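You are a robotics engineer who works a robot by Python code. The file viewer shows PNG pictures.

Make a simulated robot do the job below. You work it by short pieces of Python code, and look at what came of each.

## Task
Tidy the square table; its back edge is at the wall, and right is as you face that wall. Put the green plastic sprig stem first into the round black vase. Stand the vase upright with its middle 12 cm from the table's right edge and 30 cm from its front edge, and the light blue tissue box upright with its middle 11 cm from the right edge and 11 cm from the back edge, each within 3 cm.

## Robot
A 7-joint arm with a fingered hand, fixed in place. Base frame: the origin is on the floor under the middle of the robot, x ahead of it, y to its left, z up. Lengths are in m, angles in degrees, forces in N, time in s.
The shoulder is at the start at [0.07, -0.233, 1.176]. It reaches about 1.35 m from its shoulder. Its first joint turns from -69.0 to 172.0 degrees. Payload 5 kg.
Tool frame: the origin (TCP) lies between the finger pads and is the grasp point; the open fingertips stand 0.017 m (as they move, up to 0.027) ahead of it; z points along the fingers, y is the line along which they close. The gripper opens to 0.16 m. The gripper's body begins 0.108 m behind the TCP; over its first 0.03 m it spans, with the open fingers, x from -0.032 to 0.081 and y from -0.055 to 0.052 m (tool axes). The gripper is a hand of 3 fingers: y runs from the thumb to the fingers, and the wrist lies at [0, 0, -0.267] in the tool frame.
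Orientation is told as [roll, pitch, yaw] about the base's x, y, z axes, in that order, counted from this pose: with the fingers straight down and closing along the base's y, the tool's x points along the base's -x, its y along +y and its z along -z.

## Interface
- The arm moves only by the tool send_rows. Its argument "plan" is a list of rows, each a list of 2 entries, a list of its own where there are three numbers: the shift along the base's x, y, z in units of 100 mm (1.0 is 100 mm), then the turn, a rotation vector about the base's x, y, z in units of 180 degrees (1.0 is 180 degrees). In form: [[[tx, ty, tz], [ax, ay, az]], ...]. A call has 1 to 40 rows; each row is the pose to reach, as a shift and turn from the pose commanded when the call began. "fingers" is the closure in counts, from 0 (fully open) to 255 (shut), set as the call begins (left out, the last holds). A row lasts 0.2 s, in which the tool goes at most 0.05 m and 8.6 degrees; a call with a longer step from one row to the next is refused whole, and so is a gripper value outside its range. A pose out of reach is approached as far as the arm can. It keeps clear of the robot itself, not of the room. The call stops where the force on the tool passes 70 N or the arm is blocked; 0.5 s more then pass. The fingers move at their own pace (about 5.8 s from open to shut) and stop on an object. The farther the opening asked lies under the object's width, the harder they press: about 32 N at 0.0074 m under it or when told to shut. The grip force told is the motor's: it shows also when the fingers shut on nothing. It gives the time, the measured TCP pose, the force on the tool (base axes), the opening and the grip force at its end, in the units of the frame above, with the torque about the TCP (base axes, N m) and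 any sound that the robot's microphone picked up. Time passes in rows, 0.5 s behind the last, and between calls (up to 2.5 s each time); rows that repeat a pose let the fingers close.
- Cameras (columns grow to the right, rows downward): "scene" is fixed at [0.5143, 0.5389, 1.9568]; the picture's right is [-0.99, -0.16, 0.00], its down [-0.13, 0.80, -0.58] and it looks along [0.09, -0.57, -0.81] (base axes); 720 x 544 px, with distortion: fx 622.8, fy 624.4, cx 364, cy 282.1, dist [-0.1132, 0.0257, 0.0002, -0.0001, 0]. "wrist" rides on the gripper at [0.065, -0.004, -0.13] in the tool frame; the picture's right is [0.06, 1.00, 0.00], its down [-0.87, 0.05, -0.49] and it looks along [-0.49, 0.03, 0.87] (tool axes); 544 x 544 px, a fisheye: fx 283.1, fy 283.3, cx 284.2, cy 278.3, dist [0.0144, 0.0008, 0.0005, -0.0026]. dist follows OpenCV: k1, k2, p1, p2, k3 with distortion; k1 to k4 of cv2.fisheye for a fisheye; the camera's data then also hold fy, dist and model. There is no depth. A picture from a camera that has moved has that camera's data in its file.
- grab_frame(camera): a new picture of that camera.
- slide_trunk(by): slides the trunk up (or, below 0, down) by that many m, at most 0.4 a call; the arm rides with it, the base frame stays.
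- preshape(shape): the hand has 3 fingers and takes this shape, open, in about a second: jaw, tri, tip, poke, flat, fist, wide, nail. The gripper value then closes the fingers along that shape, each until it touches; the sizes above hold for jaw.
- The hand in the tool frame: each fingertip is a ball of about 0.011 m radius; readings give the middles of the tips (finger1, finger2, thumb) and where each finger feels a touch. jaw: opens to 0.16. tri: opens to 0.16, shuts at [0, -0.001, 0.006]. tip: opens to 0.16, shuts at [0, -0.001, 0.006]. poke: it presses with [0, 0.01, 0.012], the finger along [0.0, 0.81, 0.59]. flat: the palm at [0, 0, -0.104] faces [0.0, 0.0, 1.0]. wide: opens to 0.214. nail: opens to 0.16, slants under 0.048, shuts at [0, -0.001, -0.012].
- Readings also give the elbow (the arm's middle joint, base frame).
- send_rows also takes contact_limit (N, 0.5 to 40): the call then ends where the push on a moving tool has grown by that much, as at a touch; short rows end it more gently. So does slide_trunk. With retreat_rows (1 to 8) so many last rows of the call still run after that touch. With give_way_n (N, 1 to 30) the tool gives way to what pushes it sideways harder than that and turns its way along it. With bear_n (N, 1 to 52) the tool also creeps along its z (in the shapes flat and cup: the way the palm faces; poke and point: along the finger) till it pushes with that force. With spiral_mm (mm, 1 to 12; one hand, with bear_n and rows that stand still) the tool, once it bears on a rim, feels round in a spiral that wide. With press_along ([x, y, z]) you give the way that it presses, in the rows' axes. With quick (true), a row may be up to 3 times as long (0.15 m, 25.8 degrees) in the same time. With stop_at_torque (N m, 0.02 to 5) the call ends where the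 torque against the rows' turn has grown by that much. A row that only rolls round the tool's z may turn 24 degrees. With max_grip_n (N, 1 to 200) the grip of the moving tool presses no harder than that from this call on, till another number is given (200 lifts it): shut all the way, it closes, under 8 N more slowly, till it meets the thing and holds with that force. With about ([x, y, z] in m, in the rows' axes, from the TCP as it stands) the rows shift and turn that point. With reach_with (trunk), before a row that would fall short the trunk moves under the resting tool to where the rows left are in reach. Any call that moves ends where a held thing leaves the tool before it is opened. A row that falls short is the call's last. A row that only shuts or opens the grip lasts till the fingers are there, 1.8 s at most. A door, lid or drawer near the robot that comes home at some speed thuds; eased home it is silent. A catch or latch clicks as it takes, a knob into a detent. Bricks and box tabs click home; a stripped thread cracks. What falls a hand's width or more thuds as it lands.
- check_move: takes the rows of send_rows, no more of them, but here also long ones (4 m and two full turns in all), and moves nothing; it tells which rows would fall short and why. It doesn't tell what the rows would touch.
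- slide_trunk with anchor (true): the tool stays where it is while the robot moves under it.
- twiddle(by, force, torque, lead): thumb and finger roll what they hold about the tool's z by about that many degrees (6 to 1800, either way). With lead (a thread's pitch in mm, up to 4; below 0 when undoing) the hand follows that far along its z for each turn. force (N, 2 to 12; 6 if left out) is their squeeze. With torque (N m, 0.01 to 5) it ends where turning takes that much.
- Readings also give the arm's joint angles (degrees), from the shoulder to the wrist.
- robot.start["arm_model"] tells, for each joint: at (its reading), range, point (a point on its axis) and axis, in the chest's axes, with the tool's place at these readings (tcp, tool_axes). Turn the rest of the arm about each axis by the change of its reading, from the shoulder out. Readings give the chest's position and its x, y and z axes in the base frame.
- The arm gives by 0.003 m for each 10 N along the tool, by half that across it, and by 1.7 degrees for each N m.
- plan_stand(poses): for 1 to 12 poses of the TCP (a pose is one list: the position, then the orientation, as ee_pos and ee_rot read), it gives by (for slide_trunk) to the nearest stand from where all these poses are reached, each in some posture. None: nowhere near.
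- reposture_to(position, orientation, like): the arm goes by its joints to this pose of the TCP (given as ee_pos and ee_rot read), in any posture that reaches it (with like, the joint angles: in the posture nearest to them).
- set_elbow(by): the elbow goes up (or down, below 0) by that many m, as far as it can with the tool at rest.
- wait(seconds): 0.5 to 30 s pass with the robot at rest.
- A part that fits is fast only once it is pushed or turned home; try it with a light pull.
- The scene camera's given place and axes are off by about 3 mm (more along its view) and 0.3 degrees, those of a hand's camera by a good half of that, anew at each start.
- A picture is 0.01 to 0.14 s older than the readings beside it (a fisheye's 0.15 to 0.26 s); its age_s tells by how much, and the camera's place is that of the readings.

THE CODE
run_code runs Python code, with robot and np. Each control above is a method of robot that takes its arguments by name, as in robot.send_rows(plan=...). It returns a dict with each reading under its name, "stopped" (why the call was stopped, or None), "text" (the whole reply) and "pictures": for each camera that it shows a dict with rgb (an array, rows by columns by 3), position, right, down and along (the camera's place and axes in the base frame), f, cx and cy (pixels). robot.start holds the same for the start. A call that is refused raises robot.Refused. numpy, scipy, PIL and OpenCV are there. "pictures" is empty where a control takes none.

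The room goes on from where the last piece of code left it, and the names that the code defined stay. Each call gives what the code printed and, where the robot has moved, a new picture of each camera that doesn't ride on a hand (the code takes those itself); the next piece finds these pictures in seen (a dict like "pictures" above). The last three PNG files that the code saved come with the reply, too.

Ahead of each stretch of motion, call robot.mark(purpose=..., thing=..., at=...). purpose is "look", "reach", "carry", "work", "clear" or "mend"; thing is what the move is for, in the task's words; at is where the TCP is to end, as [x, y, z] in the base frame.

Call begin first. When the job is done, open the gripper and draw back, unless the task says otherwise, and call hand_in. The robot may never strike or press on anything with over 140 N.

Request:
begin()

```text
The code runs in /workdir/runs/start0.
clock: 0.0
ee_pos: [0.479, -0.6426, 1.0524]
ee_rot: [-0.1, 0.0, 0.0]
contact_force: [-0.4, -0.2, -0.3]
wrist_torque: [0.01, -0.02, -0.02]
gripper_width: 0.16
grasp_force: 0.1
shape: jaw
fingertips: [[0.0151, 0.0899, 0.0068], [-0.0152, 0.0894, 0.0068], [-0.0005, -0.0913, 0.0043]]
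joint angles: [11.1, 121.0, -7.6, 119.1, -78.5, 28.4, 26.9]
elbow: [0.0499, -0.7179, 1.4598]
trunk travel left (down, up): [-0.566, 0.374]
chest position: [0.0021, -0.0065, 1.1758]
chest axes: [[1.0, 0.0002, -0.0018], [-0.0002, 1.0, 0.0059], [0.0018, -0.0059, 1.0]]
at 0 s; pictures: scene
```

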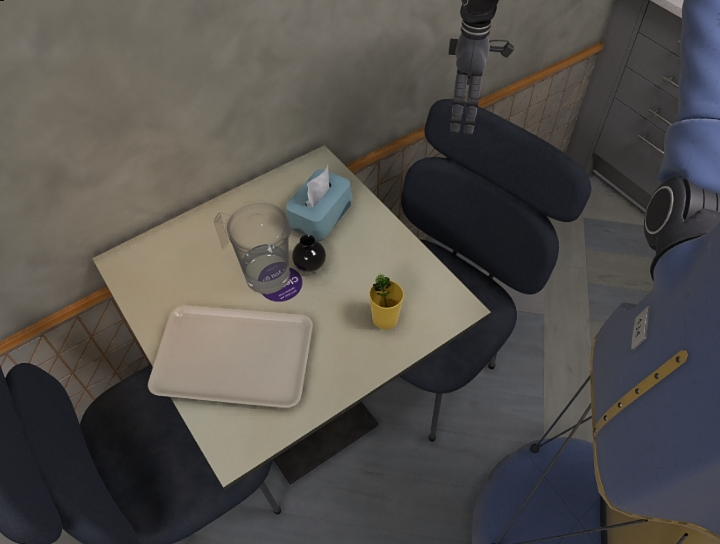

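```python
import numpy as np, cv2
from PIL import Image
print(robot.start.keys())
print(robot.start['arm_model'])
s=robot.grab_frame(camera='scene'); w=robot.grab_frame(camera='wrist')
print(s['text']); print(w['text'])
S=s['pictures']['scene']; W=w['pictures']['wrist']
print({k:v for k,v in S.items() if k!='rgb'}); print({k:v for k,v in W.items() if k!='rgb'})
Image.fromarray(S['rgb']).resize((1440,1088),Image.LANCZOS).save('s.png')
Image.fromarray(W['rgb']).resize((1088,1088),Image.LANCZOS).save('w.png')
Image.fromarray(S['rgb'][130:350,200:440]).resize((1200,1100),Image.LANCZOS).save('sc.png')
```

```text
dict_keys(['stopped', 'text', 'clock', 'ee_pos', 'ee_rot', 'contact_force', 'wrist_torque', 'gripper_width', 'grasp_force', 'shape', 'fingertips', 'joint angles', 'elbow', 'trunk travel left (down, up)', 'chest position', 'chest axes', 'pictures', 'arm_model'])
{'at': [11.12, 120.97, -7.59, 119.11, -78.55, 28.41, 26.87], 'range': [[-66.0, 170.0], [-23.0, 147.0], [-147.0, 147.0], [2.0, 144.0], [-84.0, 84.0], [-115.0, 115.0], [-172.0, 172.0]], 'point': [[0.0679, -0.1383, 0.0015], [0.0679, -0.2263, 0.002], [0.051, -0.3702, 0.0879], [0.0491, -0.7087, 0.2914], [0.4532, -0.5867, 0.235], [0.4737, -0.6276, 0.1526], [0.4738, -0.6282, 0.0976]], 'axis': [[0.0, -1.0, 0.0059], [-0.9809, -0.0011, -0.1947], [-0.1002, -0.8545, 0.5098], [-0.0359, 0.5151, 0.8564], [0.3962, -0.7793, 0.4854], [0.8921, 0.4519, -0.0026], [0.0026, -0.0109, -0.9999]], 'slides': [False, False, False, False, False, False, False], 'tcp': [0.4744, -0.6305, -0.1141], 'tool_axes': [[-1.0, 0.0, -0.0026], [0.0, 0.9999, -0.0109], [0.0026, -0.0109, -0.9999]]}
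taken
taken
{'position': array([0.5143, 0.5389, 1.9568]), 'right': array([-0.9867, -0.1626,  0.    ]), 'down': array([-0.1324,  0.8037, -0.5801]), 'along': array([ 0.0943, -0.5724, -0.8145]), 'f': 622.8, 'cx': 364.0, 'cy': 282.1, 'fy': 624.4, 'dist': array([-1.132e-01,  2.570e-02,  2.000e-04, -1.000e-04,  0.000e+00]), 'model': 'radial', 'age_s': 0.038}
{'position': array([ 0.4132, -0.6466,  1.1832]), 'right': array([-0.0627,  0.998 ,  0.0012]), 'down': array([0.8691, 0.054 , 0.4918]), 'along': array([ 0.4907,  0.0319, -0.8708]), 'f': 283.1, 'cx': 284.2, 'cy': 278.3, 'fy': 283.3, 'dist': array([ 0.0144,  0.0008,  0.0005, -0.0026]), 'model': 'fisheye', 'age_s': 0.174}
at 0 s; pictures: s.png, w.png, sc.png
```

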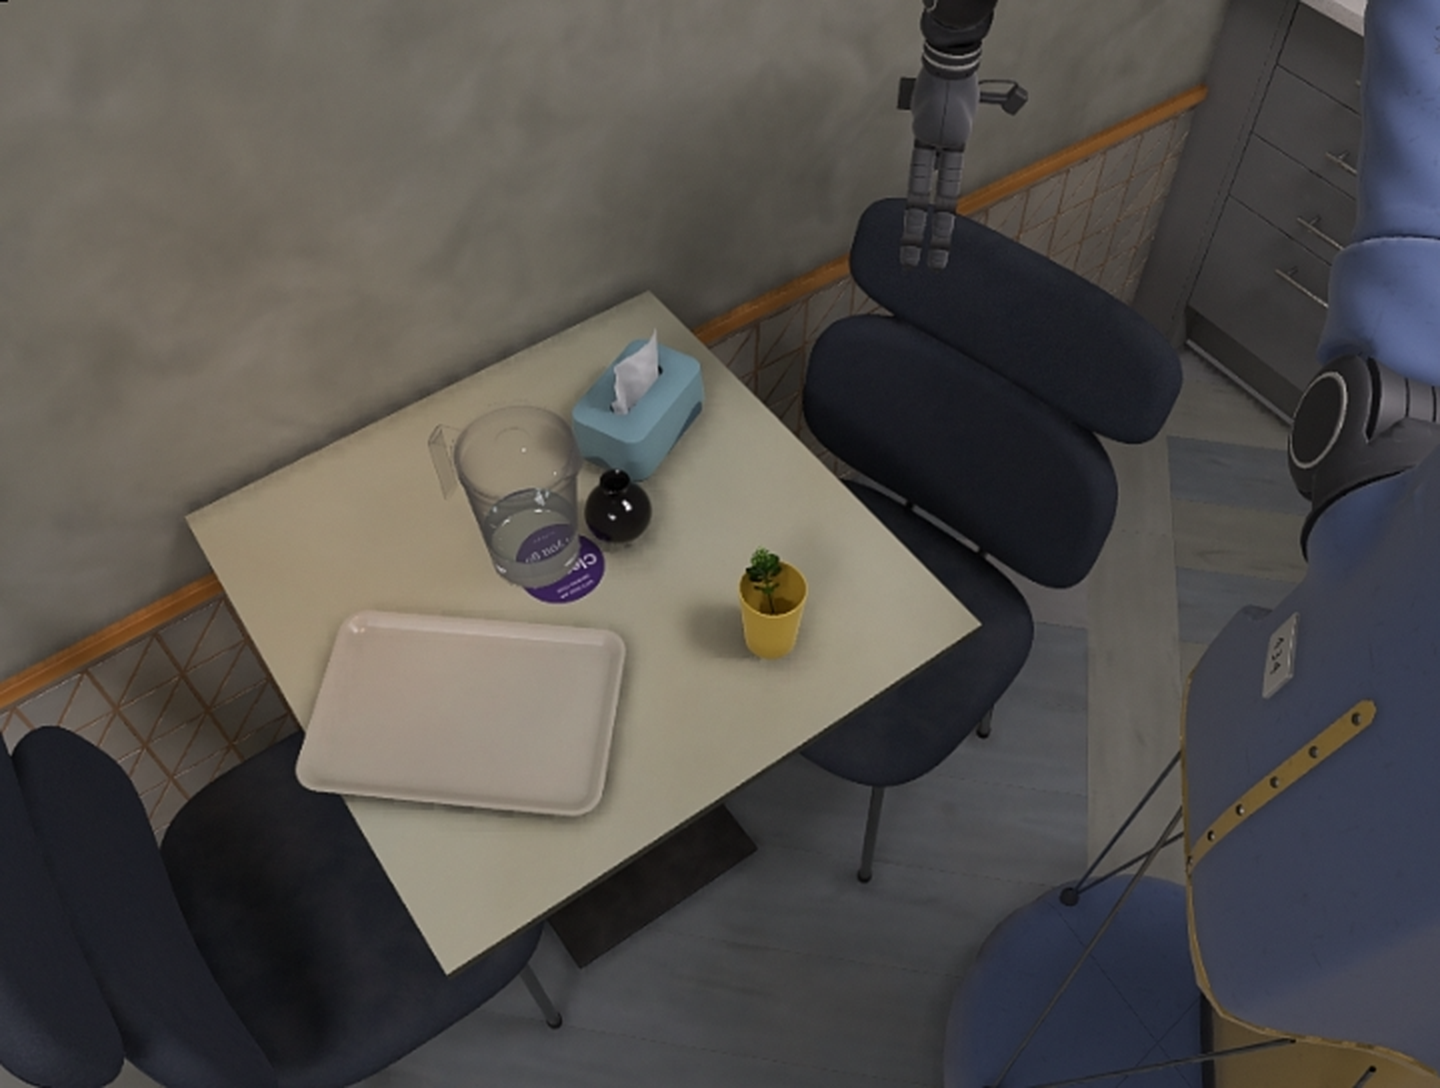

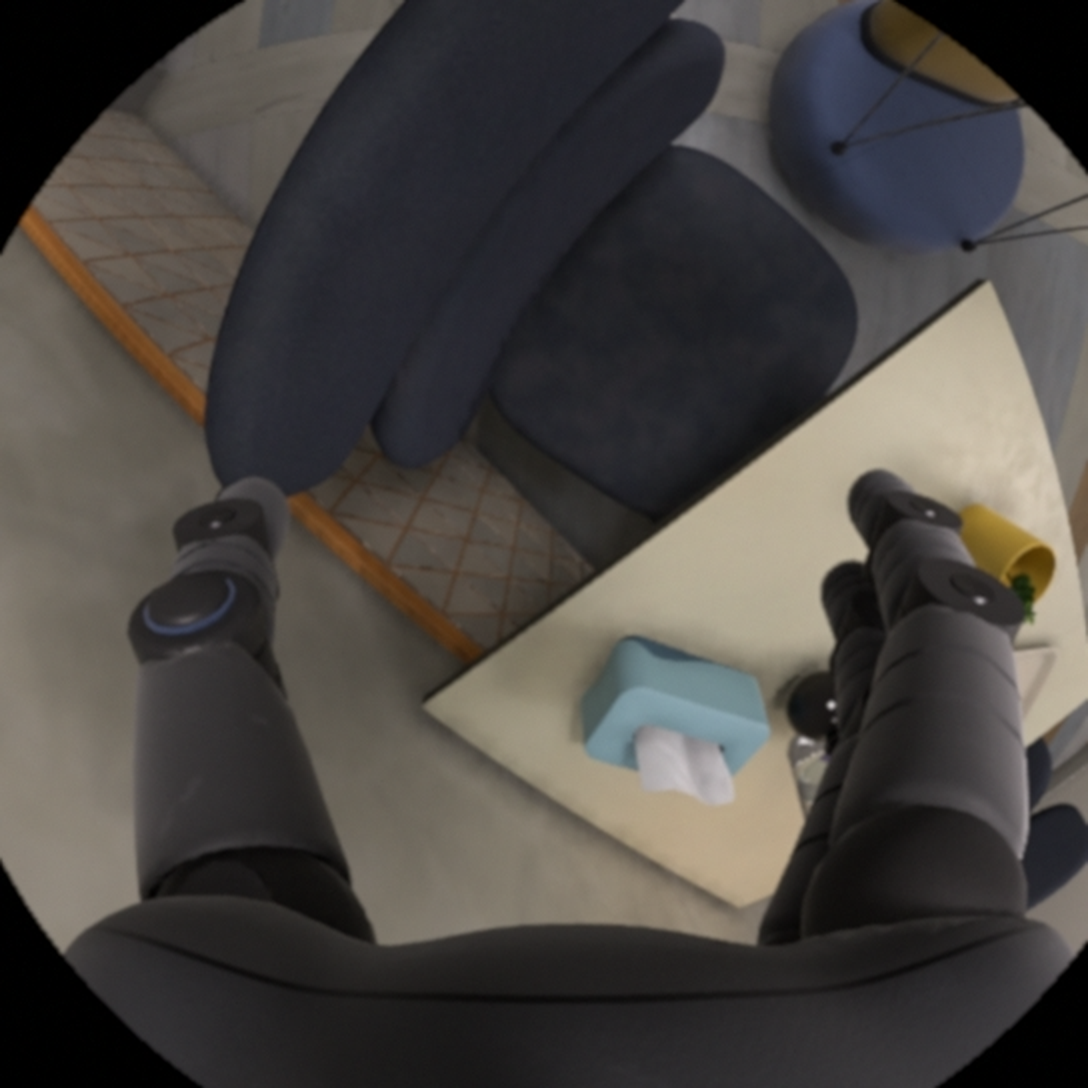

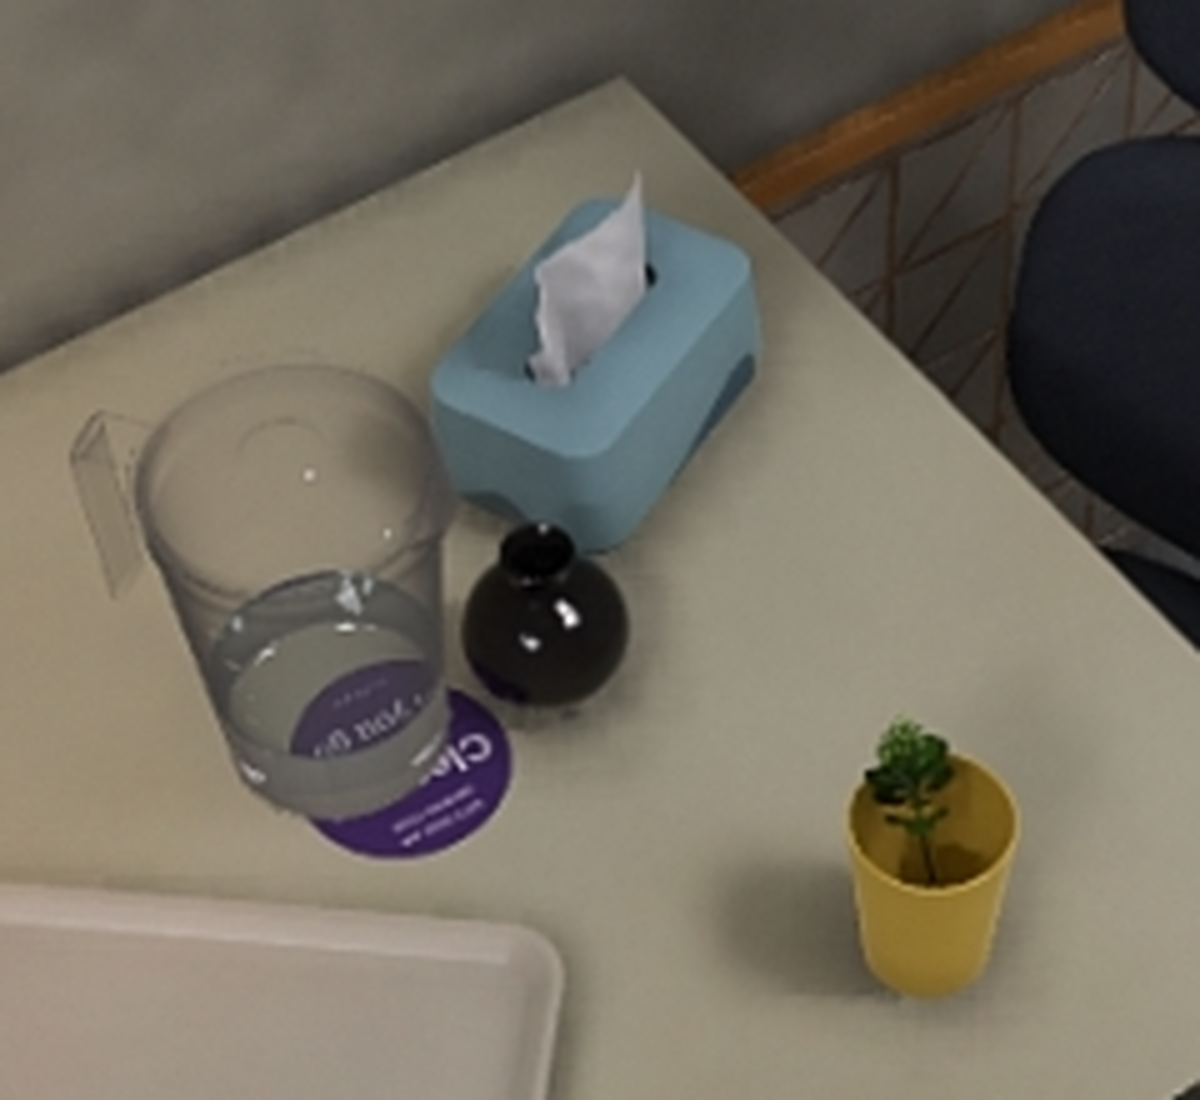

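```python
from scipy.spatial.transform import Rotation as Rot
from scipy.optimize import least_squares
from PIL import ImageDraw
def Kof(C): return np.array([[C['f'],0,C['cx']],[0,C['fy'],C['cy']],[0,0,1.]])
def Rof(C): return np.stack([C['right'],C['down'],C['along']],1)
def ray(C,uv):
    p=np.array([[uv]],float)
    if C['model']=='fisheye':
        x=(uv[0]-C['cx'])/C['f']; y=(uv[1]-C['cy'])/C['fy']; td=np.hypot(x,y); k=C['dist']; t=td
        for i in range(20): t=td/(1+k[0]*t**2+k[1]*t**4+k[2]*t**6+k[3]*t**8)
        d=np.array([x/td*np.sin(t),y/td*np.sin(t),np.cos(t)])
    else:
        n=cv2.undistortPoints(p,Kof(C),np.array(C['dist']))[0,0]; d=np.array([n[0],n[1],1])
    d=Rof(C)@d
    return d/np.linalg.norm(d)
def proj(C,P):
    P=np.atleast_2d(P); q=(P-C['position'])@Rof(C)
    if C['model']=='fisheye':
        r=np.hypot(q[:,0],q[:,1]); t=np.arctan2(r,q[:,2]); k=C['dist']; td=t*(1+k[0]*t**2+k[1]*t**4+k[2]*t**6+k[3]*t**8)
        return np.stack([C['cx']+C['f']*td*q[:,0]/r, C['cy']+C['fy']*td*q[:,1]/r],1)
    return cv2.projectPoints(q.reshape(-1,1,3),np.zeros(3),np.zeros(3),Kof(C),np.array(C['dist']))[0][:,0]
def onz(C,uv,z):
    d=ray(C,uv); return C['position']+d*(z-C['position'][2])/d[2]
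def tri(*obs):
    A=np.zeros((3,3)); b=np.zeros(3)
    for C,uv in obs:
        d=ray(C,uv); M=np.eye(3)-np.outer(d,d); A+=M; b+=M@C['position']
    P=np.linalg.solve(A,b)
    return P,[np.round(proj(C,P)[0]-uv,1) for C,uv in obs]
def grab(cam,n=4):
    fs=[robot.grab_frame(camera=cam)['pictures'][cam] for i in range(n)]
    C=dict(fs[-1]); C['rgb']=np.mean([f['rgb'] for f in fs],0).round().astype(np.uint8); return C
def crop(C,x0,y0,x1,y1,name,sc=None,pts=None,lines=None,gamma=1.0,grid=10):
    sc=sc or max(1,int(1100/max(x1-x0,y1-y0)))
    a=C['rgb'][y0:y1,x0:x1]
    if gamma!=1: a=(255*(a/255.)**gamma).astype(np.uint8)
    im=Image.fromarray(a).resize(((x1-x0)*sc,(y1-y0)*sc),Image.BICUBIC); d=ImageDraw.Draw(im)
    T=lambda u,v:((u-x0+.5)*sc,(v-y0+.5)*sc)
    if grid:
        for u in range((x0//grid+1)*grid,x1,grid):
            X,_=T(u,0); d.line([X,0,X,8],fill=(255,255,0)); d.text((X+2,8),str(u),fill=(255,255,0))
        for v in range((y0//grid+1)*grid,y1,grid):
            _,Y=T(0,v); d.line([0,Y,8,Y],fill=(255,255,0)); d.text((10,Y-5),str(v),fill=(255,255,0))
    for P in (pts if pts is not None else []):
        X,Y=T(*proj(C,P)[0]); d.ellipse([X-3,Y-3,X+3,Y+3],outline=(255,0,0))
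    for L in (lines or []):
        d.line([T(*p) for p in proj(C,np.array(L))],fill=(255,0,0))
    im.save(name); print(name,'origin',x0,y0,'scale',sc)
S0=grab('scene',6); W0=grab('wrist',6)
h=lambda u,v:(u/2-.25,v/2-.25)
print(tri((S0,h(650,290)),(W0,h(424,707))))
print(tri((S0,h(981,625)),(W0,h(990,281))))
print(tri((S0,h(186,518)),(W0,h(738,908))))
crop(S0,350,260,420,340,'a.png',gamma=.7); crop(W0,470,240,544,330,'b.png',gamma=.7); crop(S0,280,220,340,285,'c.png',gamma=.5)
```

```text
(array([ 0.84673157, -0.77191519,  0.74905323]), [array([-1. , -2.2]), array([ 1.8, -2.5])])
(array([ 0.35502504, -0.27652473,  0.7435328 ]), [array([-1.5, -0.1]), array([ 0.4, -1.9])])
(array([ 1.34719359, -0.28203534,  0.74410309]), [array([-1.7, -3.1]), array([ 1.2, -2.1])])
a.png origin 350 260 scale 13
b.png origin 470 240 scale 12
c.png origin 280 220 scale 16
at 0 s; pictures: a.png, b.png, c.png
```

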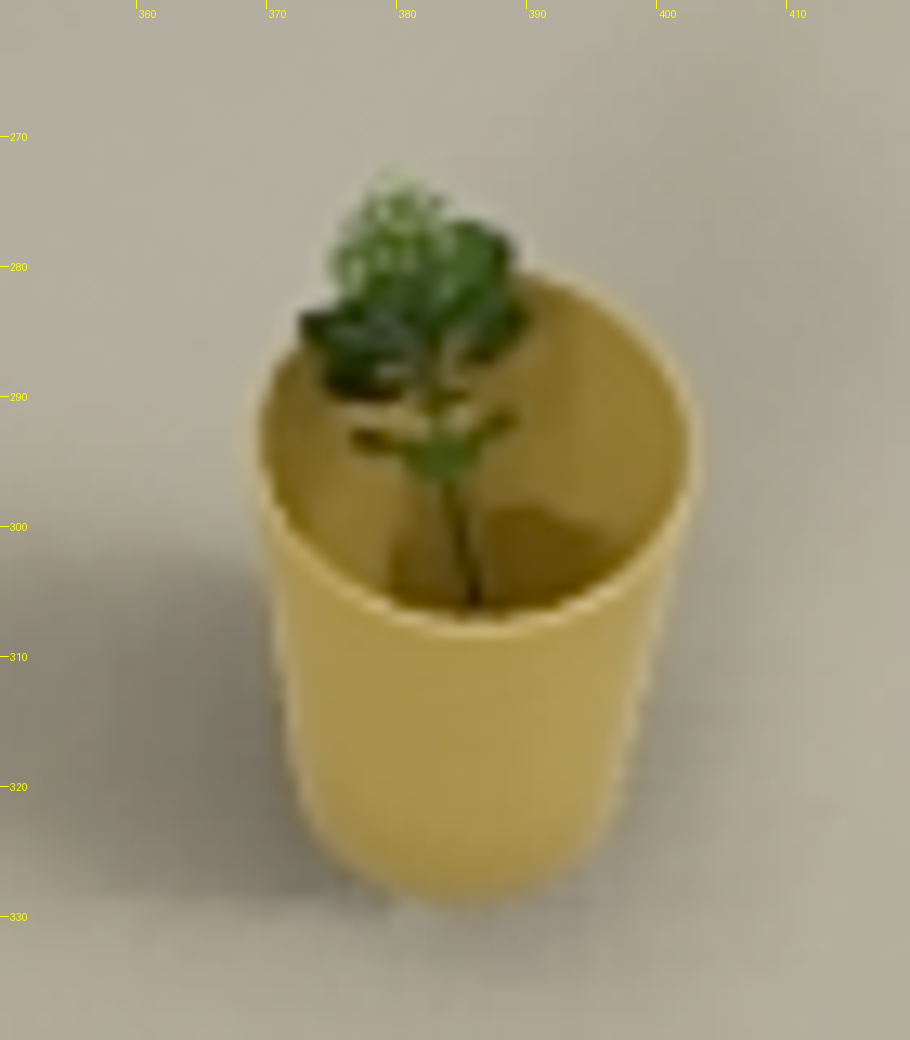

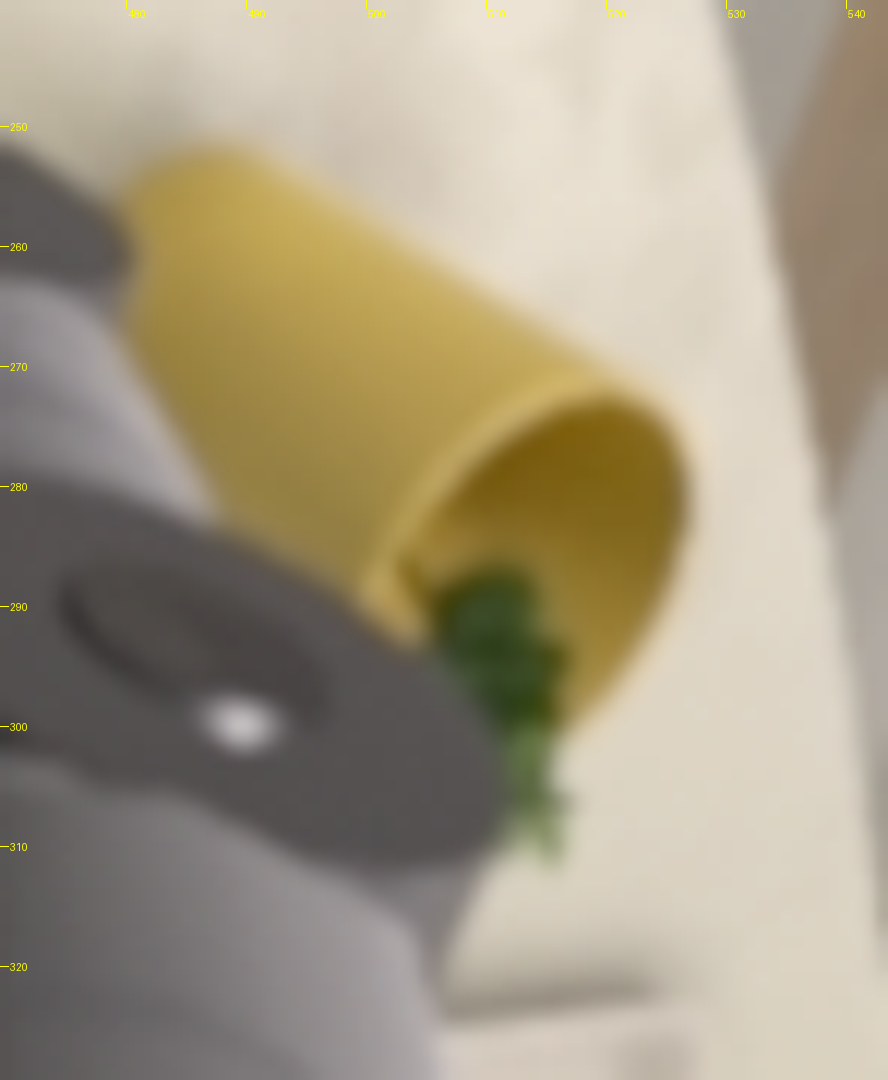

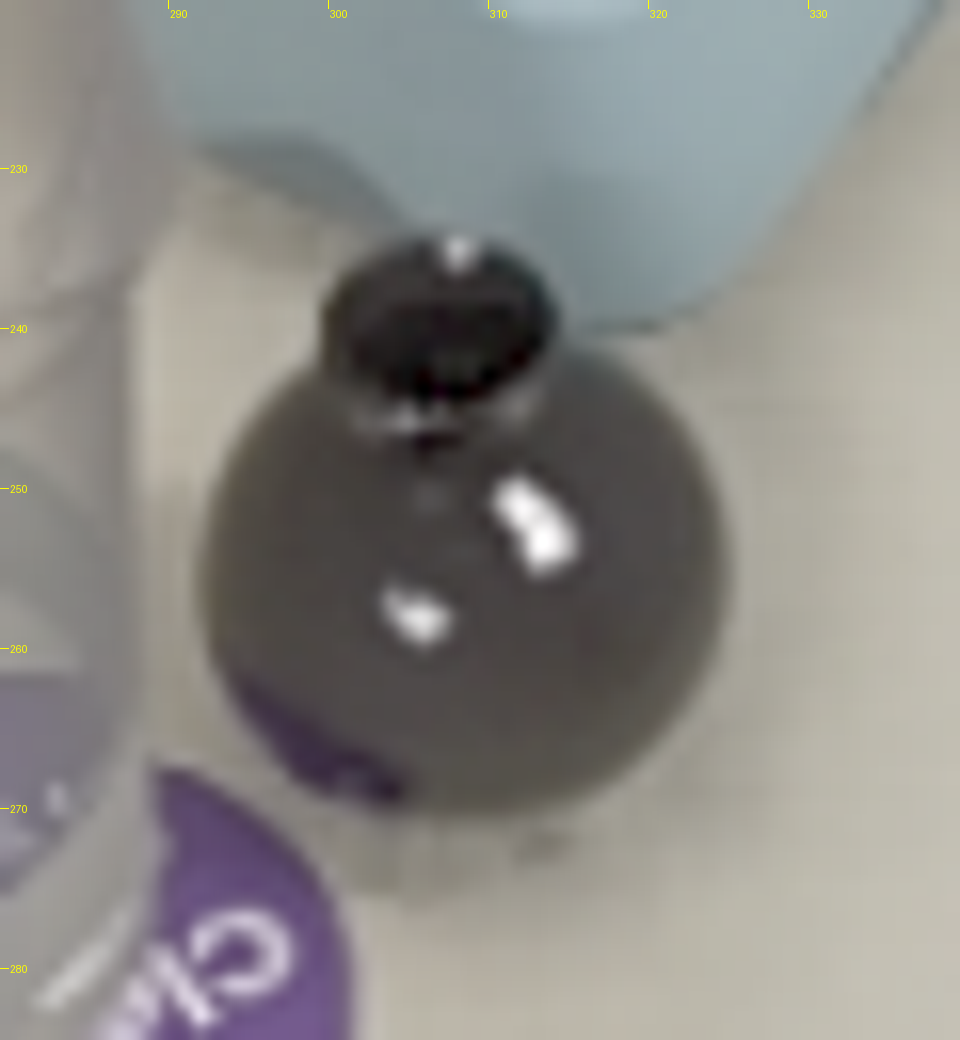

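```python
from scipy.ndimage import map_coordinates, gaussian_filter
def tabcorners(t):
    cx,cy,z,a,L1,L2=t
    u=np.array([np.cos(a),np.sin(a),0]); v=np.array([-np.sin(a),np.cos(a),0])  # u: right edge -> left ; v: back -> front
    BR=np.array([cx,cy,z]); return [BR,BR+u*L1,BR+u*L1+v*L2,BR+v*L2]
def edgepts(C,pa,pb,z=.745,n=40,w=5):
    A=onz(C,pa,z);B=onz(C,pb,z); g=C['rgb'].astype(float).mean(2); out=[]
    for s in np.linspace(.03,.97,n):
        p,q=proj(C,[A+(B-A)*s,A+(B-A)*(s+.005)]); t=(q-p)/np.linalg.norm(q-p); nn=np.array([-t[1],t[0]])
        o=np.arange(-w,w+.01,.1); xy=p+o[:,None]*nn
        if xy.min()<1 or xy[:,0].max()>g.shape[1]-2 or xy[:,1].max()>g.shape[0]-2: continue
        pr=map_coordinates(g,[xy[:,1],xy[:,0]],order=3); d=np.abs(np.gradient(gaussian_filter(pr,4)))*10
        i=d.argmax()
        if d[i]>6 and abs(o[i])<2: out.append(xy[i])
    return np.array(out)
sc_c=[h(650,290),h(186,518),h(447,975),h(981,625)]
ES=[edgepts(S0,sc_c[i],sc_c[(i+1)%4],w=3) for i in range(4)]
FLw=tuple(proj(W0,onz(S0,sc_c[2],.745))[0])
wc=[h(424,707),h(738,908),FLw,h(990,281)]
EW=[edgepts(W0,wc[0],wc[1],w=3),np.zeros((0,2)),edgepts(W0,(541.3,315),wc[3],w=3),edgepts(W0,wc[3],wc[0],w=3)]
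print([len(e) for e in ES],[len(e) for e in EW])
def adj(C,p):
    C=dict(C); R=Rof(C); C['position']=C['position']+R@p[:3]; R=R@Rot.from_rotvec(p[3:6]).as_matrix()
    C['right'],C['down'],C['along']=R.T; return C
def edge_res(C,E,cs):
    r=[]
    for i,e in enumerate(E):
        n=np.cross(cs[i]-C['position'],cs[(i+1)%4]-C['position']); n/=np.linalg.norm(n)
        r+=[ray(C,tuple(p))@n*C['f'] for p in e]
    return np.array(r)
def res(x):
    cs=tabcorners(x[:6])
    return np.r_[edge_res(adj(S0,x[6:12]),ES,cs)/1.0,edge_res(adj(W0,x[12:18]),EW,cs)/1.0,x[6:9]/[.003,.003,.005],x[9:12]/np.radians(.3),x[12:15]/.002,x[15:18]/np.radians(.25),(x[4]-x[5])/.002]
r=least_squares(res,np.r_[.847,-.772,.745,np.radians(44.6),.7,.7,np.zeros(12)],loss='soft_l1',x_scale=.01)
X=r.x; print(X[:6],np.degrees(X[3]),X[6:9],np.degrees(X[9:12]),X[12:15],np.degrees(X[15:18]),np.std(r.fun))
print(tabcorners(X[:6]))
for c in sc_c: print(onz(S0,c,X[2]))
Sa=adj(S0,X[6:12]); Wa=adj(W0,X[12:18])
crop(Sa,275,155,365,250,'a.png',gamma=.8); crop(Wa,280,305,430,415,'b.png',gamma=.8); crop(Sa,205,190,335,310,'c.png',gamma=.9)
```

```text
[40, 36, 40, 40] [40, 0, 34, 40]
[ 0.85262795 -0.78010383  0.75009495  0.78530062  0.70214284  0.70132993] 44.99441136046804 [-7.64651123e-04 -7.86548032e-05  3.86834876e-04] [ 0.37926442 -0.14288007  0.07587583] [ 3.09266383e-05 -2.78869908e-04 -1.91242379e-04] [-0.01535129  0.06855133 -0.07915722] 0.13930453065360343
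[array([ 0.85262795, -0.78010383,  0.75009495]), array([ 1.34916634, -0.2836623 ,  0.75009495]), array([0.85329956, 0.21230122, 0.75009495]), array([ 0.35676118, -0.28414032,  0.75009495])]
[ 0.84169952 -0.7624972   0.75009495]
[ 1.3344887  -0.26949006  0.75009495]
[0.84576237 0.22041631 0.75009495]
[ 0.35228165 -0.2723996   0.75009495]
a.png origin 275 155 scale 11
b.png origin 280 305 scale 7
c.png origin 205 190 scale 8
at 0 s; pictures: a.png, b.png, c.png
```

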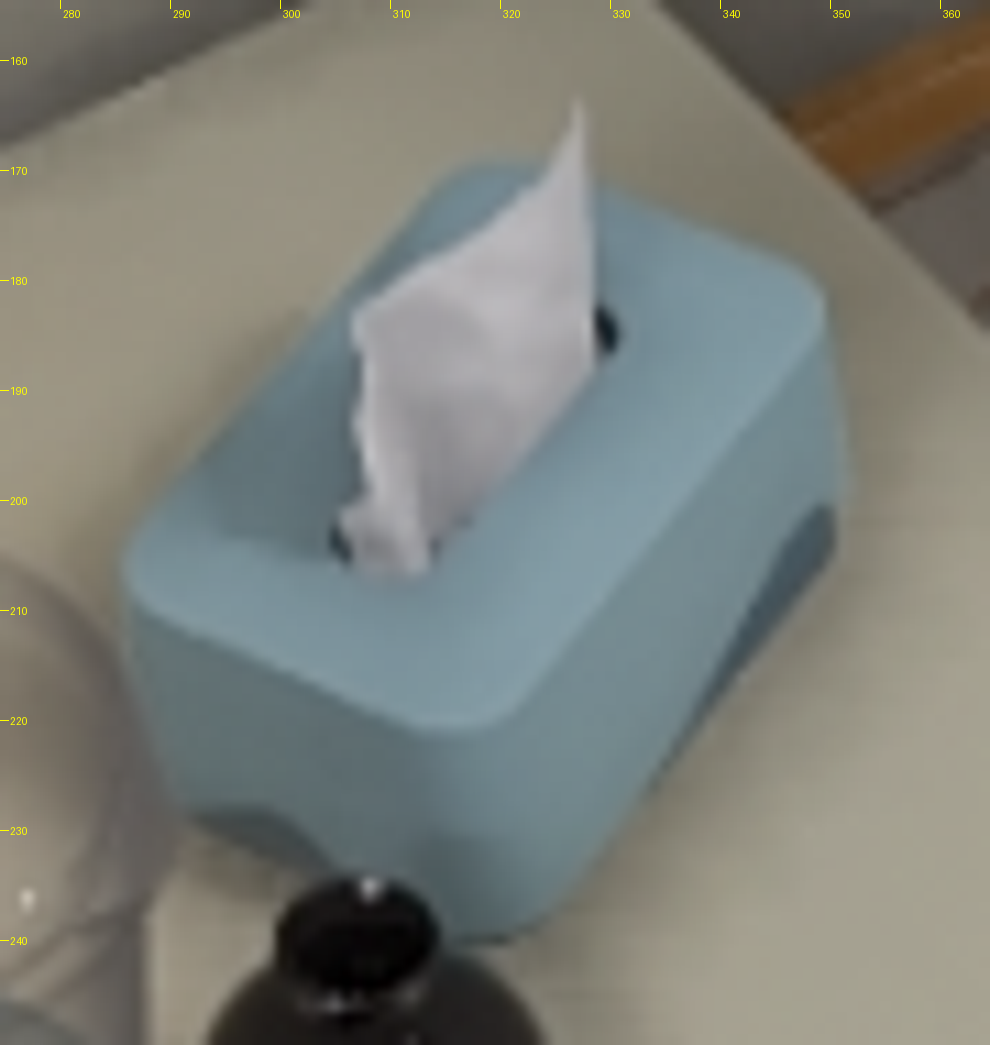

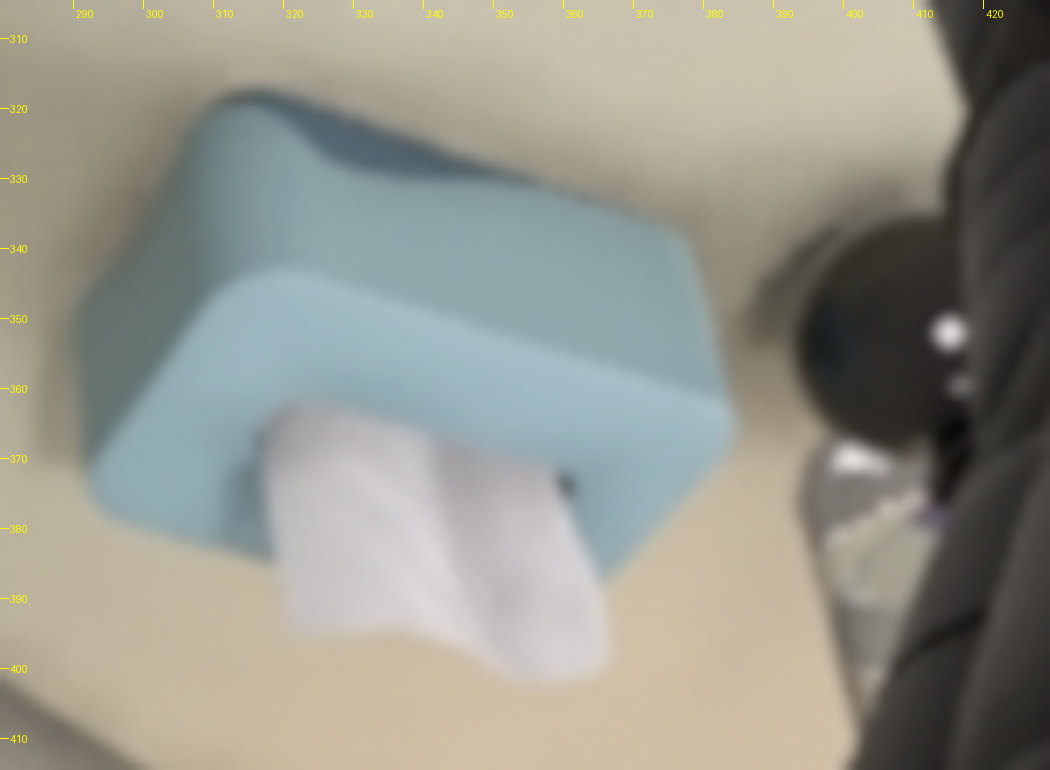

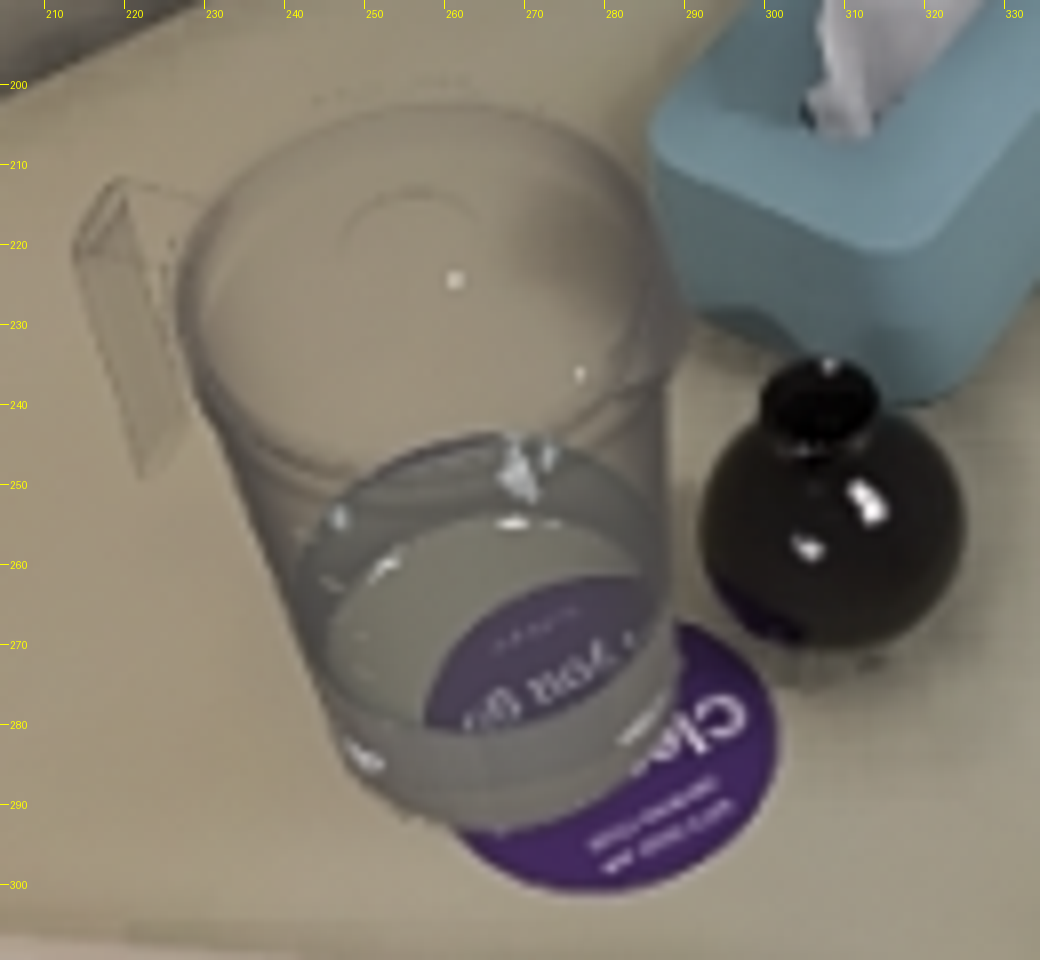

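```python
BR=tabcorners(X[:6])[0]; a=X[3]; U=np.array([np.cos(a),np.sin(a),0]); V=np.array([-np.sin(a),np.cos(a),0]); ZT=.750; LT=.7015
def T2B(r,b,z=0): return BR+U*r+V*b+[0,0,z]
def B2T(P): d=np.array(P)-BR; return np.round([d@U,d@V,d[2]],4)
vase_goal=T2B(.12,LT-.30); box_goal=T2B(.11,.11); print('goals',vase_goal,box_goal)
def cp(x0,y0,sc): return lambda X,Y:(x0+X/sc-.5,y0+Y/sc-.5)
cs=cp(275,155,11); cw=cp(280,305,7)
# box top edges: 0: -x side long, 1: +y end, 2: +x long, 3: -y end
def boxc(p,z,g=0):
    cx,cy,an,L,Wd=p[:5]; l=np.array([np.cos(an),np.sin(an),0]); w=np.array([l[1],-l[0],0]); c=np.array([cx,cy,z]); L=L/2+g; Wd=Wd/2+g
    return [c-l*L-w*Wd,c+l*L-w*Wd,c+l*L+w*Wd,c-l*L+w*Wd]
Es=[[cs(800,340),cs(660,515),cs(540,675)],[cs(180,620),cs(390,718)],[cs(150,515),cs(300,345),cs(420,205)],[cs(620,192),cs(780,255)]]
Ew=[[cw(340,277),cw(520,340),cw(700,398)],[cw(720,455),cw(620,570)],[cw(130,525),cw(260,560)],[cw(110,450),cw(200,315)]]
Esb=[[cs(820,570),cs(610,860)],[cs(200,835),cs(300,878)],[],[]]
Ewb=[[cw(300,98),cw(520,175),cw(660,222)],[],[],[cw(190,130),cw(90,290)]]
def res(p): return np.r_[edge_res(Sa,Es,boxc(p,p[5])),edge_res(Wa,Ew,boxc(p,p[5])),edge_res(Sa,Esb,boxc(p,ZT,p[6])),edge_res(Wa,Ewb,boxc(p,ZT,p[6]))]
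r=least_squares(res,[.8,-.52,1.0,.16,.11,.83,0],x_scale=.01); BX=r.x; print('box',BX,np.degrees(BX[2]),np.round(r.fun,1),B2T([*BX[:2],BX[5]]))
print('tissue',tri((Sa,cs(578,100)),(Wa,cw(292,630))),tri((Sa,cs(355,320)),(Wa,cw(605,670))))
cv=cp(280,220,16)
for z in (.78,.785,.79,.795): 
    P=onz(Sa,cv(465,575),z); print('vase c',P,np.linalg.norm(P-Sa['position'])*(733-198)/16/622.8)
for z in (.83,.84,.85,.86): 
    P=onz(Sa,cv(440,325),z); print('vase mouth',P,np.linalg.norm(P-Sa['position'])*(560-320)/16/622.8)
print(tri((Sa,cv(465,575)),(Wa,cw(912,333))))
def circ(c,R,n=48): t=np.linspace(0,2*np.pi,n); return np.array(c)+R*np.stack([np.cos(t),np.sin(t),0*t],1)
def fitcirc(obs,p0,fixz=None):
    def f(p):
        z=p[2] if fixz is None else fixz
        return np.array([np.linalg.norm(onz(C,uv,z)[:2]-p[:2])-p[3] for C,uv in obs])
    r=least_squares(f,p0,x_scale=.01); return r.x,np.round(r.fun*1000,1)
ca=cp(350,260,13); cb=cp(470,240,12)
print('cup rim',fitcirc([(Sa,ca(*p)) for p in [(255,440),(480,630),(698,440),(600,290),(330,570),(640,570)]]+[(Wa,cb(*p)) for p in [(372,590),(460,440),(590,378),(698,490),(660,630),(590,730)]],[.57,-.2,.86,.04]))
print('sprig tip',tri((Sa,ca(392,170)),(Wa,cb(555,865))))
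cj=cp(205,190,8)
for z in (.93,.95,.97,.99): print('jug rim',z,fitcirc([(Sa,cj(*p)) for p in [(180,300),(260,160),(440,100),(620,170),(350,490),(560,450)]],[.9,-.25,z,.07],z))
print('jug base',fitcirc([(Sa,cj(*p)) for p in [(345,770),(410,820),(500,832),(600,795),(680,700)]],[.9,-.25,z,.05],.75))
```

```text
goals [ 0.65361336 -0.41132823  0.75009495] [ 0.85264313 -0.62454034  0.75009495]
box [ 8.08497424e-01 -5.15561667e-01  1.21875745e+00  1.62047406e-01
  1.02869669e-01  8.26106726e-01 -6.68868649e-04] 69.82965823354155 [ 1.1  1.   0.4  0.  -0.5 -0.2 -0.  -0.1 -0.3 -0.5 -1.  -0.1  0.5  0.5
 -0.1  0.2  0.1 -0.1 -0.5 -0.2 -1.5  0.   0.2  0.   0.  -0.1  0.6  0.6] [0.1558 0.2183 0.076 ]
tissue (array([ 0.79226138, -0.55930921,  0.8925931 ]), [array([-0.3, -0.5]), array([ 0.4, -0.8])]) (array([ 0.82087877, -0.47670185,  0.89304773]), [array([1.3, 1.8]), array([-1.4,  2.6])])
vase c [ 0.80142472 -0.35558939  0.78      ] 0.08081984164525015
vase c [ 0.80020791 -0.35178869  0.785     ] 0.08047637482409123
vase c [ 0.7989911  -0.34798798  0.79      ] 0.08013290800293232
vase c [ 0.79777429 -0.34418728  0.795     ] 0.07978944118177342
vase mouth [ 0.80293569 -0.36262795  0.83      ] 0.03543314833167958
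vase mouth [ 0.80038064 -0.35462668  0.84      ] 0.03511861493255069
vase mouth [ 0.79782559 -0.34662541  0.85      ] 0.03480408153342179
vase mouth [ 0.79527053 -0.33862414  0.86      ] 0.0344895481342929
(array([ 0.80097122, -0.3538609 ,  0.78242224]), [array([-0. , -0.1]), array([ 0. , -0.1])])
cup rim (array([ 0.59593409, -0.22673799,  0.85141424,  0.03700622]), array([-0. ,  1. , -0.3,  0.1, -1. ,  0.1, -1.2,  1.8, -0.4, -0.9, -0.2,
        1.2]))
sprig tip (array([ 0.61438498, -0.24773087,  0.89435773]), [array([-0.1, -0.1]), array([ 0. , -0.1])])
jug rim 0.93 (array([ 0.89323955, -0.30379941, -0.38873145,  0.06940536]), array([-2.5,  1.3,  1.9, -2.3,  0.9,  0.7]))
jug rim 0.95 (array([ 0.88587224, -0.28738414,  0.96860066,  0.06805313]), array([-2.5,  1.3,  1.9, -2.2,  0.9,  0.7]))
jug rim 0.97 (array([ 0.87850494, -0.27096887,  1.01099815,  0.0667009 ]), array([-2.4,  1.3,  1.8, -2.2,  0.9,  0.6]))
jug rim 0.99 (array([ 0.87113763, -0.25455359,  1.03163726,  0.06534867]), array([-2.4,  1.3,  1.8, -2.1,  0.8,  0.6]))
jug base (array([ 0.89562338, -0.30478597,  0.99      ,  0.05518781]), array([-0.5,  0.6,  0.6, -1.1,  0.5]))
at 0 s; pictures: none, as the robot has not moved
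```

```python
R0=Rot.from_matrix(np.diag([-1.,1,-1]))
def ori(tilt,az,roll=0): return Rot.from_euler('z',az,degrees=True)*Rot.from_euler('y',-tilt,degrees=True)*R0*Rot.from_euler('z',roll,degrees=True)
def rpy(R): return (R*R0.inv()).as_euler('xyz',degrees=True)
def fromrpy(e): return Rot.from_euler('xyz',e,degrees=True)*R0
cmd=[np.array(robot.start['ee_pos'],float),fromrpy(robot.start['ee_rot'])]
from scipy.interpolate import PchipInterpolator
def mkrows(wps,v=.035,w=6.5,nmin=2):
    Q=[np.zeros(6)]+[np.r_[np.array(p)-cmd[0],(R*cmd[1].inv()).as_rotvec()] for p,R in wps]; Q=np.array(Q)
    cost=lambda d:np.maximum(np.linalg.norm(d[:,:3],axis=1)/v,np.degrees(np.linalg.norm(d[:,3:],axis=1))/w)+1e-9
    t=np.r_[0,np.cumsum(cost(np.diff(Q,axis=0)))]; f=PchipInterpolator(t,Q); tt=np.linspace(0,t[-1],400); q=f(tt)
    s=np.r_[0,np.cumsum(cost(np.diff(q,axis=0)))]
    n=max(nmin,int(np.ceil(s[-1]))+2)
    sp=np.minimum(1,np.minimum(np.arange(1,n+1),np.arange(n,0,-1))/3); u=np.cumsum(sp)/sp.sum()*s[-1]
    q=f(np.interp(u,s,tt))
    return [[(x[:3]*10).tolist(),(x[3:]/np.pi).tolist()] for x in q]
def go(wps,v=.035,w=6.5,nmin=2,hold=0,**kw):
    global last
    rows=mkrows(wps,v,w,nmin); rows+= [rows[-1]]*hold
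    last=robot.send_rows(plan=rows,**kw)
    if last['stopped']: cmd[0]=np.array(last['ee_pos'],float); cmd[1]=fromrpy(last['ee_rot'])
    else: cmd[0]=np.array(wps[-1][0],float); cmd[1]=wps[-1][1]
    print(len(rows),'rows; cmd',cmd[0].round(4),rpy(cmd[1]).round(1),'stopped:',last['stopped']); print(last['text']); return last
def chk(wps):
    print(robot.check_move(plan=[[((np.array(p)-cmd[0])*10).tolist(),((R*cmd[1].inv()).as_rotvec()/np.pi).tolist()] for p,R in wps])['text'])
print('spout',onz(Sa,(291,231),.93),'handle',onz(Sa,(216,216),.92))
chk([([.55,-.30,.96],ori(45,40)),([.61,-.243,.875],ori(50,40)),([.61,-.243,1.0],ori(50,40)),([.801,-.354,1.0],ori(50,28)),([.801,-.354,.88],ori(50,28)),([.801,-.354,.785],ori(45,28)),([.654,-.411,.785],ori(45,28)),([.8085,-.5156,.81],ori(0,-20)),([.853,-.625,.81],ori(0,-20))])
chk([([.55,-.30,.96],ori(65,40)),([.61,-.243,.875],ori(70,40)),([.801,-.354,.88],ori(70,28)),([.8085,-.5156,.81],ori(0,70)),([.853,-.625,.81],ori(0,70))])
```

```text
spout [ 0.81708293 -0.30129239  0.93      ] handle [ 0.99739609 -0.32603795  0.92      ]
would fall short: row 1, 2 (row 1: joint 4 at its end (1 is at the shoulder); short by 0.077 m and 12.0 degrees; another posture of the arm reaches the last pose; with reach_with the robot looks for a place from which the rows are in reach)
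fingertips at the last pose, as now bent (base frame): [[0.868, -0.535, 0.804], [0.896, -0.545, 0.804], [0.82, -0.711, 0.806]]
would fall short: row 1, 2 (row 1: joint 4 at its end (1 is at the shoulder); short by 0.118 m and 25.0 degrees; another posture of the arm reaches the last pose; with reach_with the robot looks for a place from which the rows are in reach)
fingertips at the last pose, as now bent (base frame): [[0.761, -0.608, 0.804], [0.772, -0.579, 0.804], [0.938, -0.656, 0.806]]
at 0 s; pictures: scene
```

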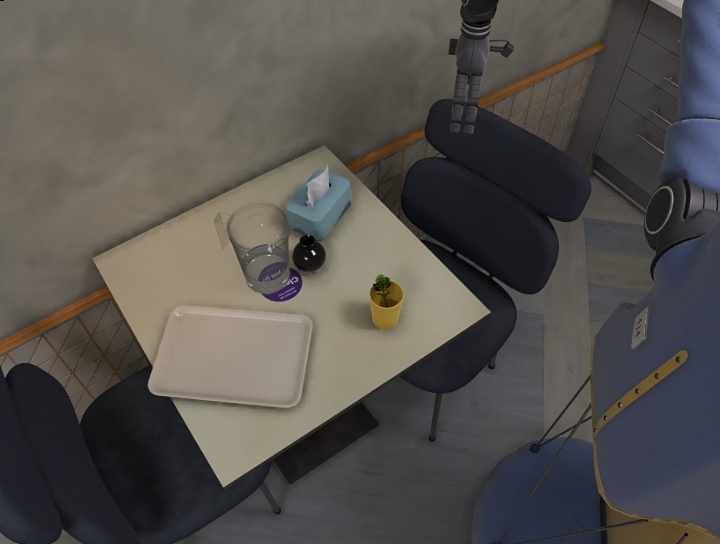

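```python
AM=robot.start['arm_model']; q0=np.array(AM['at']); PT=np.array(AM['point']); AX=np.array(AM['axis']); RG=np.array(AM['range'])
CH=np.array(robot.start['chest position']); CA=np.array(robot.start['chest axes']).T
def fk(q,dz=0):
    R=np.eye(3); t=np.zeros(3); pts=[]
    for i in range(7):
        pts.append(R@PT[i]+t); Ri=Rot.from_rotvec(AX[i]*np.radians(q[i]-q0[i])).as_matrix(); t=t+R@(PT[i]-Ri@PT[i]); R=R@Ri
    f=lambda p:CA@p+CH+[0,0,dz]
    return f(R@AM['tcp']+t),Rot.from_matrix(CA@R@np.array(AM['tool_axes']).T),np.array([f(p) for p in pts])
print(fk(q0)[0],fk(q0)[2])
def ik(p,R,q,dz=0):
    def f(x):
        P,Q,_=fk(x,dz); return np.r_[(P-p)*1000,np.degrees((Q*R.inv()).as_rotvec())*3,(x-q)*.03]
    r=least_squares(f,np.clip(q,RG[:,0]+.01,RG[:,1]-.01),bounds=(RG[:,0],RG[:,1])); return r.x,np.linalg.norm(r.fun[:6])
def sim(wps,dz,q=q0):
    p0,Ra,_=fk(q,dz)
    for p,R in wps:
        for s in np.linspace(0,1,6)[1:]: q,e=ik(p0+(np.array(p)-p0)*s,Rot.from_rotvec((R*Ra.inv()).as_rotvec()*s)*Ra,q,dz)
        p0=np.array(p);Ra=R; print(p,q.round(0),'err %.1f'%e,'elbow',fk(q,dz)[2][3].round(2))
for dz in (0,.15,.25):
    print('dz',dz); sim([([.55,-.31,.96],ori(45,50)),([.61,-.243,.875],ori(55,50)),([.61,-.243,1.0],ori(55,50)),([.801,-.354,1.0],ori(55,35)),([.801,-.354,.88],ori(55,35)),([.801,-.354,.785],ori(45,28)),([.654,-.411,.785],ori(45,28)),([.8085,-.5156,.81],ori(0,70)),([.853,-.625,.81],ori(0,70))],dz)
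```

```text
[ 0.47642072 -0.63623193  1.05712613] [[ 0.07003036 -0.14479527  1.17636181]
 [ 0.07004886 -0.23279822  1.17634261]
 [ 0.05333226 -0.37720841  1.26142402]
 [ 0.05186626 -0.71690944  1.46293029]
 [ 0.45584034 -0.59449586  1.40652271]
 [ 0.4762002  -0.6349056   1.3238445 ]
 [ 0.47620132 -0.63518108  1.26884078]]
dz 0
[0.55, -0.31, 0.96] [ 30.  98. -28. 142. -41.   5.   3.] err 0.0 elbow [ 0.07 -0.79  1.24]
[0.61, -0.243, 0.875] [ 24.  82. -34. 138. -32.  -8. -10.] err 0.0 elbow [ 0.14 -0.79  1.1 ]
[0.61, -0.243, 1.0] [ 36.  83. -27. 140. -46.  -1.   5.] err 0.0 elbow [ 0.15 -0.79  1.13]
[0.801, -0.354, 1.0] [ 45.  71. -30. 119. -56.  -7.   0.] err 0.0 elbow [ 0.24 -0.76  1.06]
[0.801, -0.354, 0.88] [ 34.  71. -33. 117. -43. -10.  -9.] err 0.0 elbow [ 0.21 -0.76  1.03]
[0.801, -0.354, 0.785] [ 35.  66. -38. 115. -50. -21.  -4.] err 0.0 elbow [ 0.24 -0.73  0.99]
[0.654, -0.411, 0.785] [ 20.  89. -40. 129. -29. -16.  -3.] err 0.0 elbow [ 0.11 -0.79  1.15]
[0.8085, -0.5156, 0.81] [  97.   56. -102.   85.  -84.    5.  -41.] err 0.0 elbow [ 0.42 -0.68  1.21]
[0.853, -0.625, 0.81] [  97.   54. -105.   67.  -83.    8.  -57.] err 0.0 elbow [ 0.43 -0.66  1.21]
dz 0.15
[0.55, -0.31, 0.96] [ 19.  92. -40. 138. -29.  -6. -13.] err 0.0 elbow [ 0.1  -0.79  1.33]
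[0.61, -0.243, 0.875] [ 15.  76. -44. 129. -20. -10. -27.] err 0.0 elbow [ 0.14 -0.77  1.18]
[0.61, -0.243, 1.0] [ 23.  82. -38. 137. -30.  -9. -13.] err 0.0 elbow [ 0.14 -0.79  1.25]
[0.801, -0.354, 1.0] [ 33.  72. -37. 116. -39. -10. -11.] err 0.0 elbow [ 0.2  -0.76  1.18]
[0.801, -0.354, 0.88] [ 26.  68. -40. 111. -29. -11. -21.] err 0.0 elbow [ 0.2  -0.74  1.13]
[0.801, -0.354, 0.785] [ 27.  62. -44. 107. -35. -22. -18.] err 0.0 elbow [ 0.22 -0.72  1.08]
[0.654, -0.411, 0.785] [ 12.  80. -46. 120. -17. -18. -17.] err 0.0 elbow [ 0.12 -0.78  1.21]
[0.8085, -0.5156, 0.81] [ 72.  54. -79.  78. -84. -10. -47.] err 0.0 elbow [ 0.41 -0.67  1.22]
[0.853, -0.625, 0.81] [ 74.  52. -81.  60. -82.  -7. -64.] err 0.0 elbow [ 0.43 -0.65  1.23]
dz 0.25
[0.55, -0.31, 0.96] [ 12.  86. -43. 132. -23. -10. -24.] err 0.0 elbow [ 0.11 -0.79  1.37]
[0.61, -0.243, 0.875] [ 10.  70. -46. 122. -16.  -9. -37.] err 0.0 elbow [ 0.13 -0.75  1.22]
[0.61, -0.243, 1.0] [ 16.  78. -42. 131. -22. -10. -24.] err 0.0 elbow [ 0.14 -0.78  1.29]
[0.801, -0.354, 1.0] [ 26.  69. -39. 112. -31. -11. -19.] err 0.0 elbow [ 0.2  -0.75  1.24]
[0.801, -0.354, 0.88] [ 21.  63. -43. 104. -22.  -9. -29.] err 0.0 elbow [ 0.19 -0.72  1.18]
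[0.801, -0.354, 0.785] [ 23.  58. -46.  99. -27. -20. -27.] err 0.0 elbow [ 0.22 -0.69  1.14]
[0.654, -0.411, 0.785] [  8.  72. -47. 111. -12. -17. -26.] err 0.0 elbow [ 0.12 -0.76  1.23]
[0.8085, -0.5156, 0.81] [ 56.  49. -62.  71. -84. -21. -55.] err 0.0 elbow [ 0.4  -0.64  1.22]
[0.853, -0.625, 0.81] [ 61.  47. -63.  51. -81. -18. -72.] err 0.0 elbow [ 0.43 -0.62  1.24]
at 0 s; pictures: none, as the robot has not moved
```

```python
Rp=ori(45,48); pp=np.array([.61,-.243,.88])-Rp.apply([0,0,.085])
robot.mark(purpose='reach',thing='green plastic sprig',at=pp.round(3).tolist())
r=robot.slide_trunk(by=.18,anchor=True); print(r['text'])
cmd=[np.array(r['ee_pos'],float),fromrpy(r['ee_rot'])]
wps=[([.52,-.36,.99],ori(38,44)),(pp,Rp)]
print(robot.check_move(plan=mkrows(wps))['text'])
```

```text
clock: 3.3
ee_pos: [0.4788, -0.6425, 1.0522]
ee_rot: [0.0, 0.0, 0.0]
contact_force: [-0.4, 0.1, 0.1]
wrist_torque: [-0.01, -0.01, 0.03]
gripper_width: 0.1601
grasp_force: 0.1
shape: jaw
fingertips: [[0.0142, 0.0896, 0.0055], [-0.0153, 0.0897, 0.0064], [-0.0005, -0.0913, 0.0043]]
joint angles: [6.2, 109.8, -16.0, 122.1, -71.8, 11.6, 30.1]
elbow: [0.086, -0.7663, 1.5389]
trunk travel left (down, up): [-0.746, 0.194]
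chest position: [0.0019, -0.0087, 1.3548]
chest axes: [[1.0, 0.0, -0.0019], [0.0, 1.0, 0.0061], [0.0019, -0.0061, 1.0]]
every row is in reach
fingertips at the last pose, as now bent (base frame): [[0.497, -0.232, 0.927], [0.511, -0.216, 0.948], [0.639, -0.346, 0.938]]
at 3 s; pictures: scene
```

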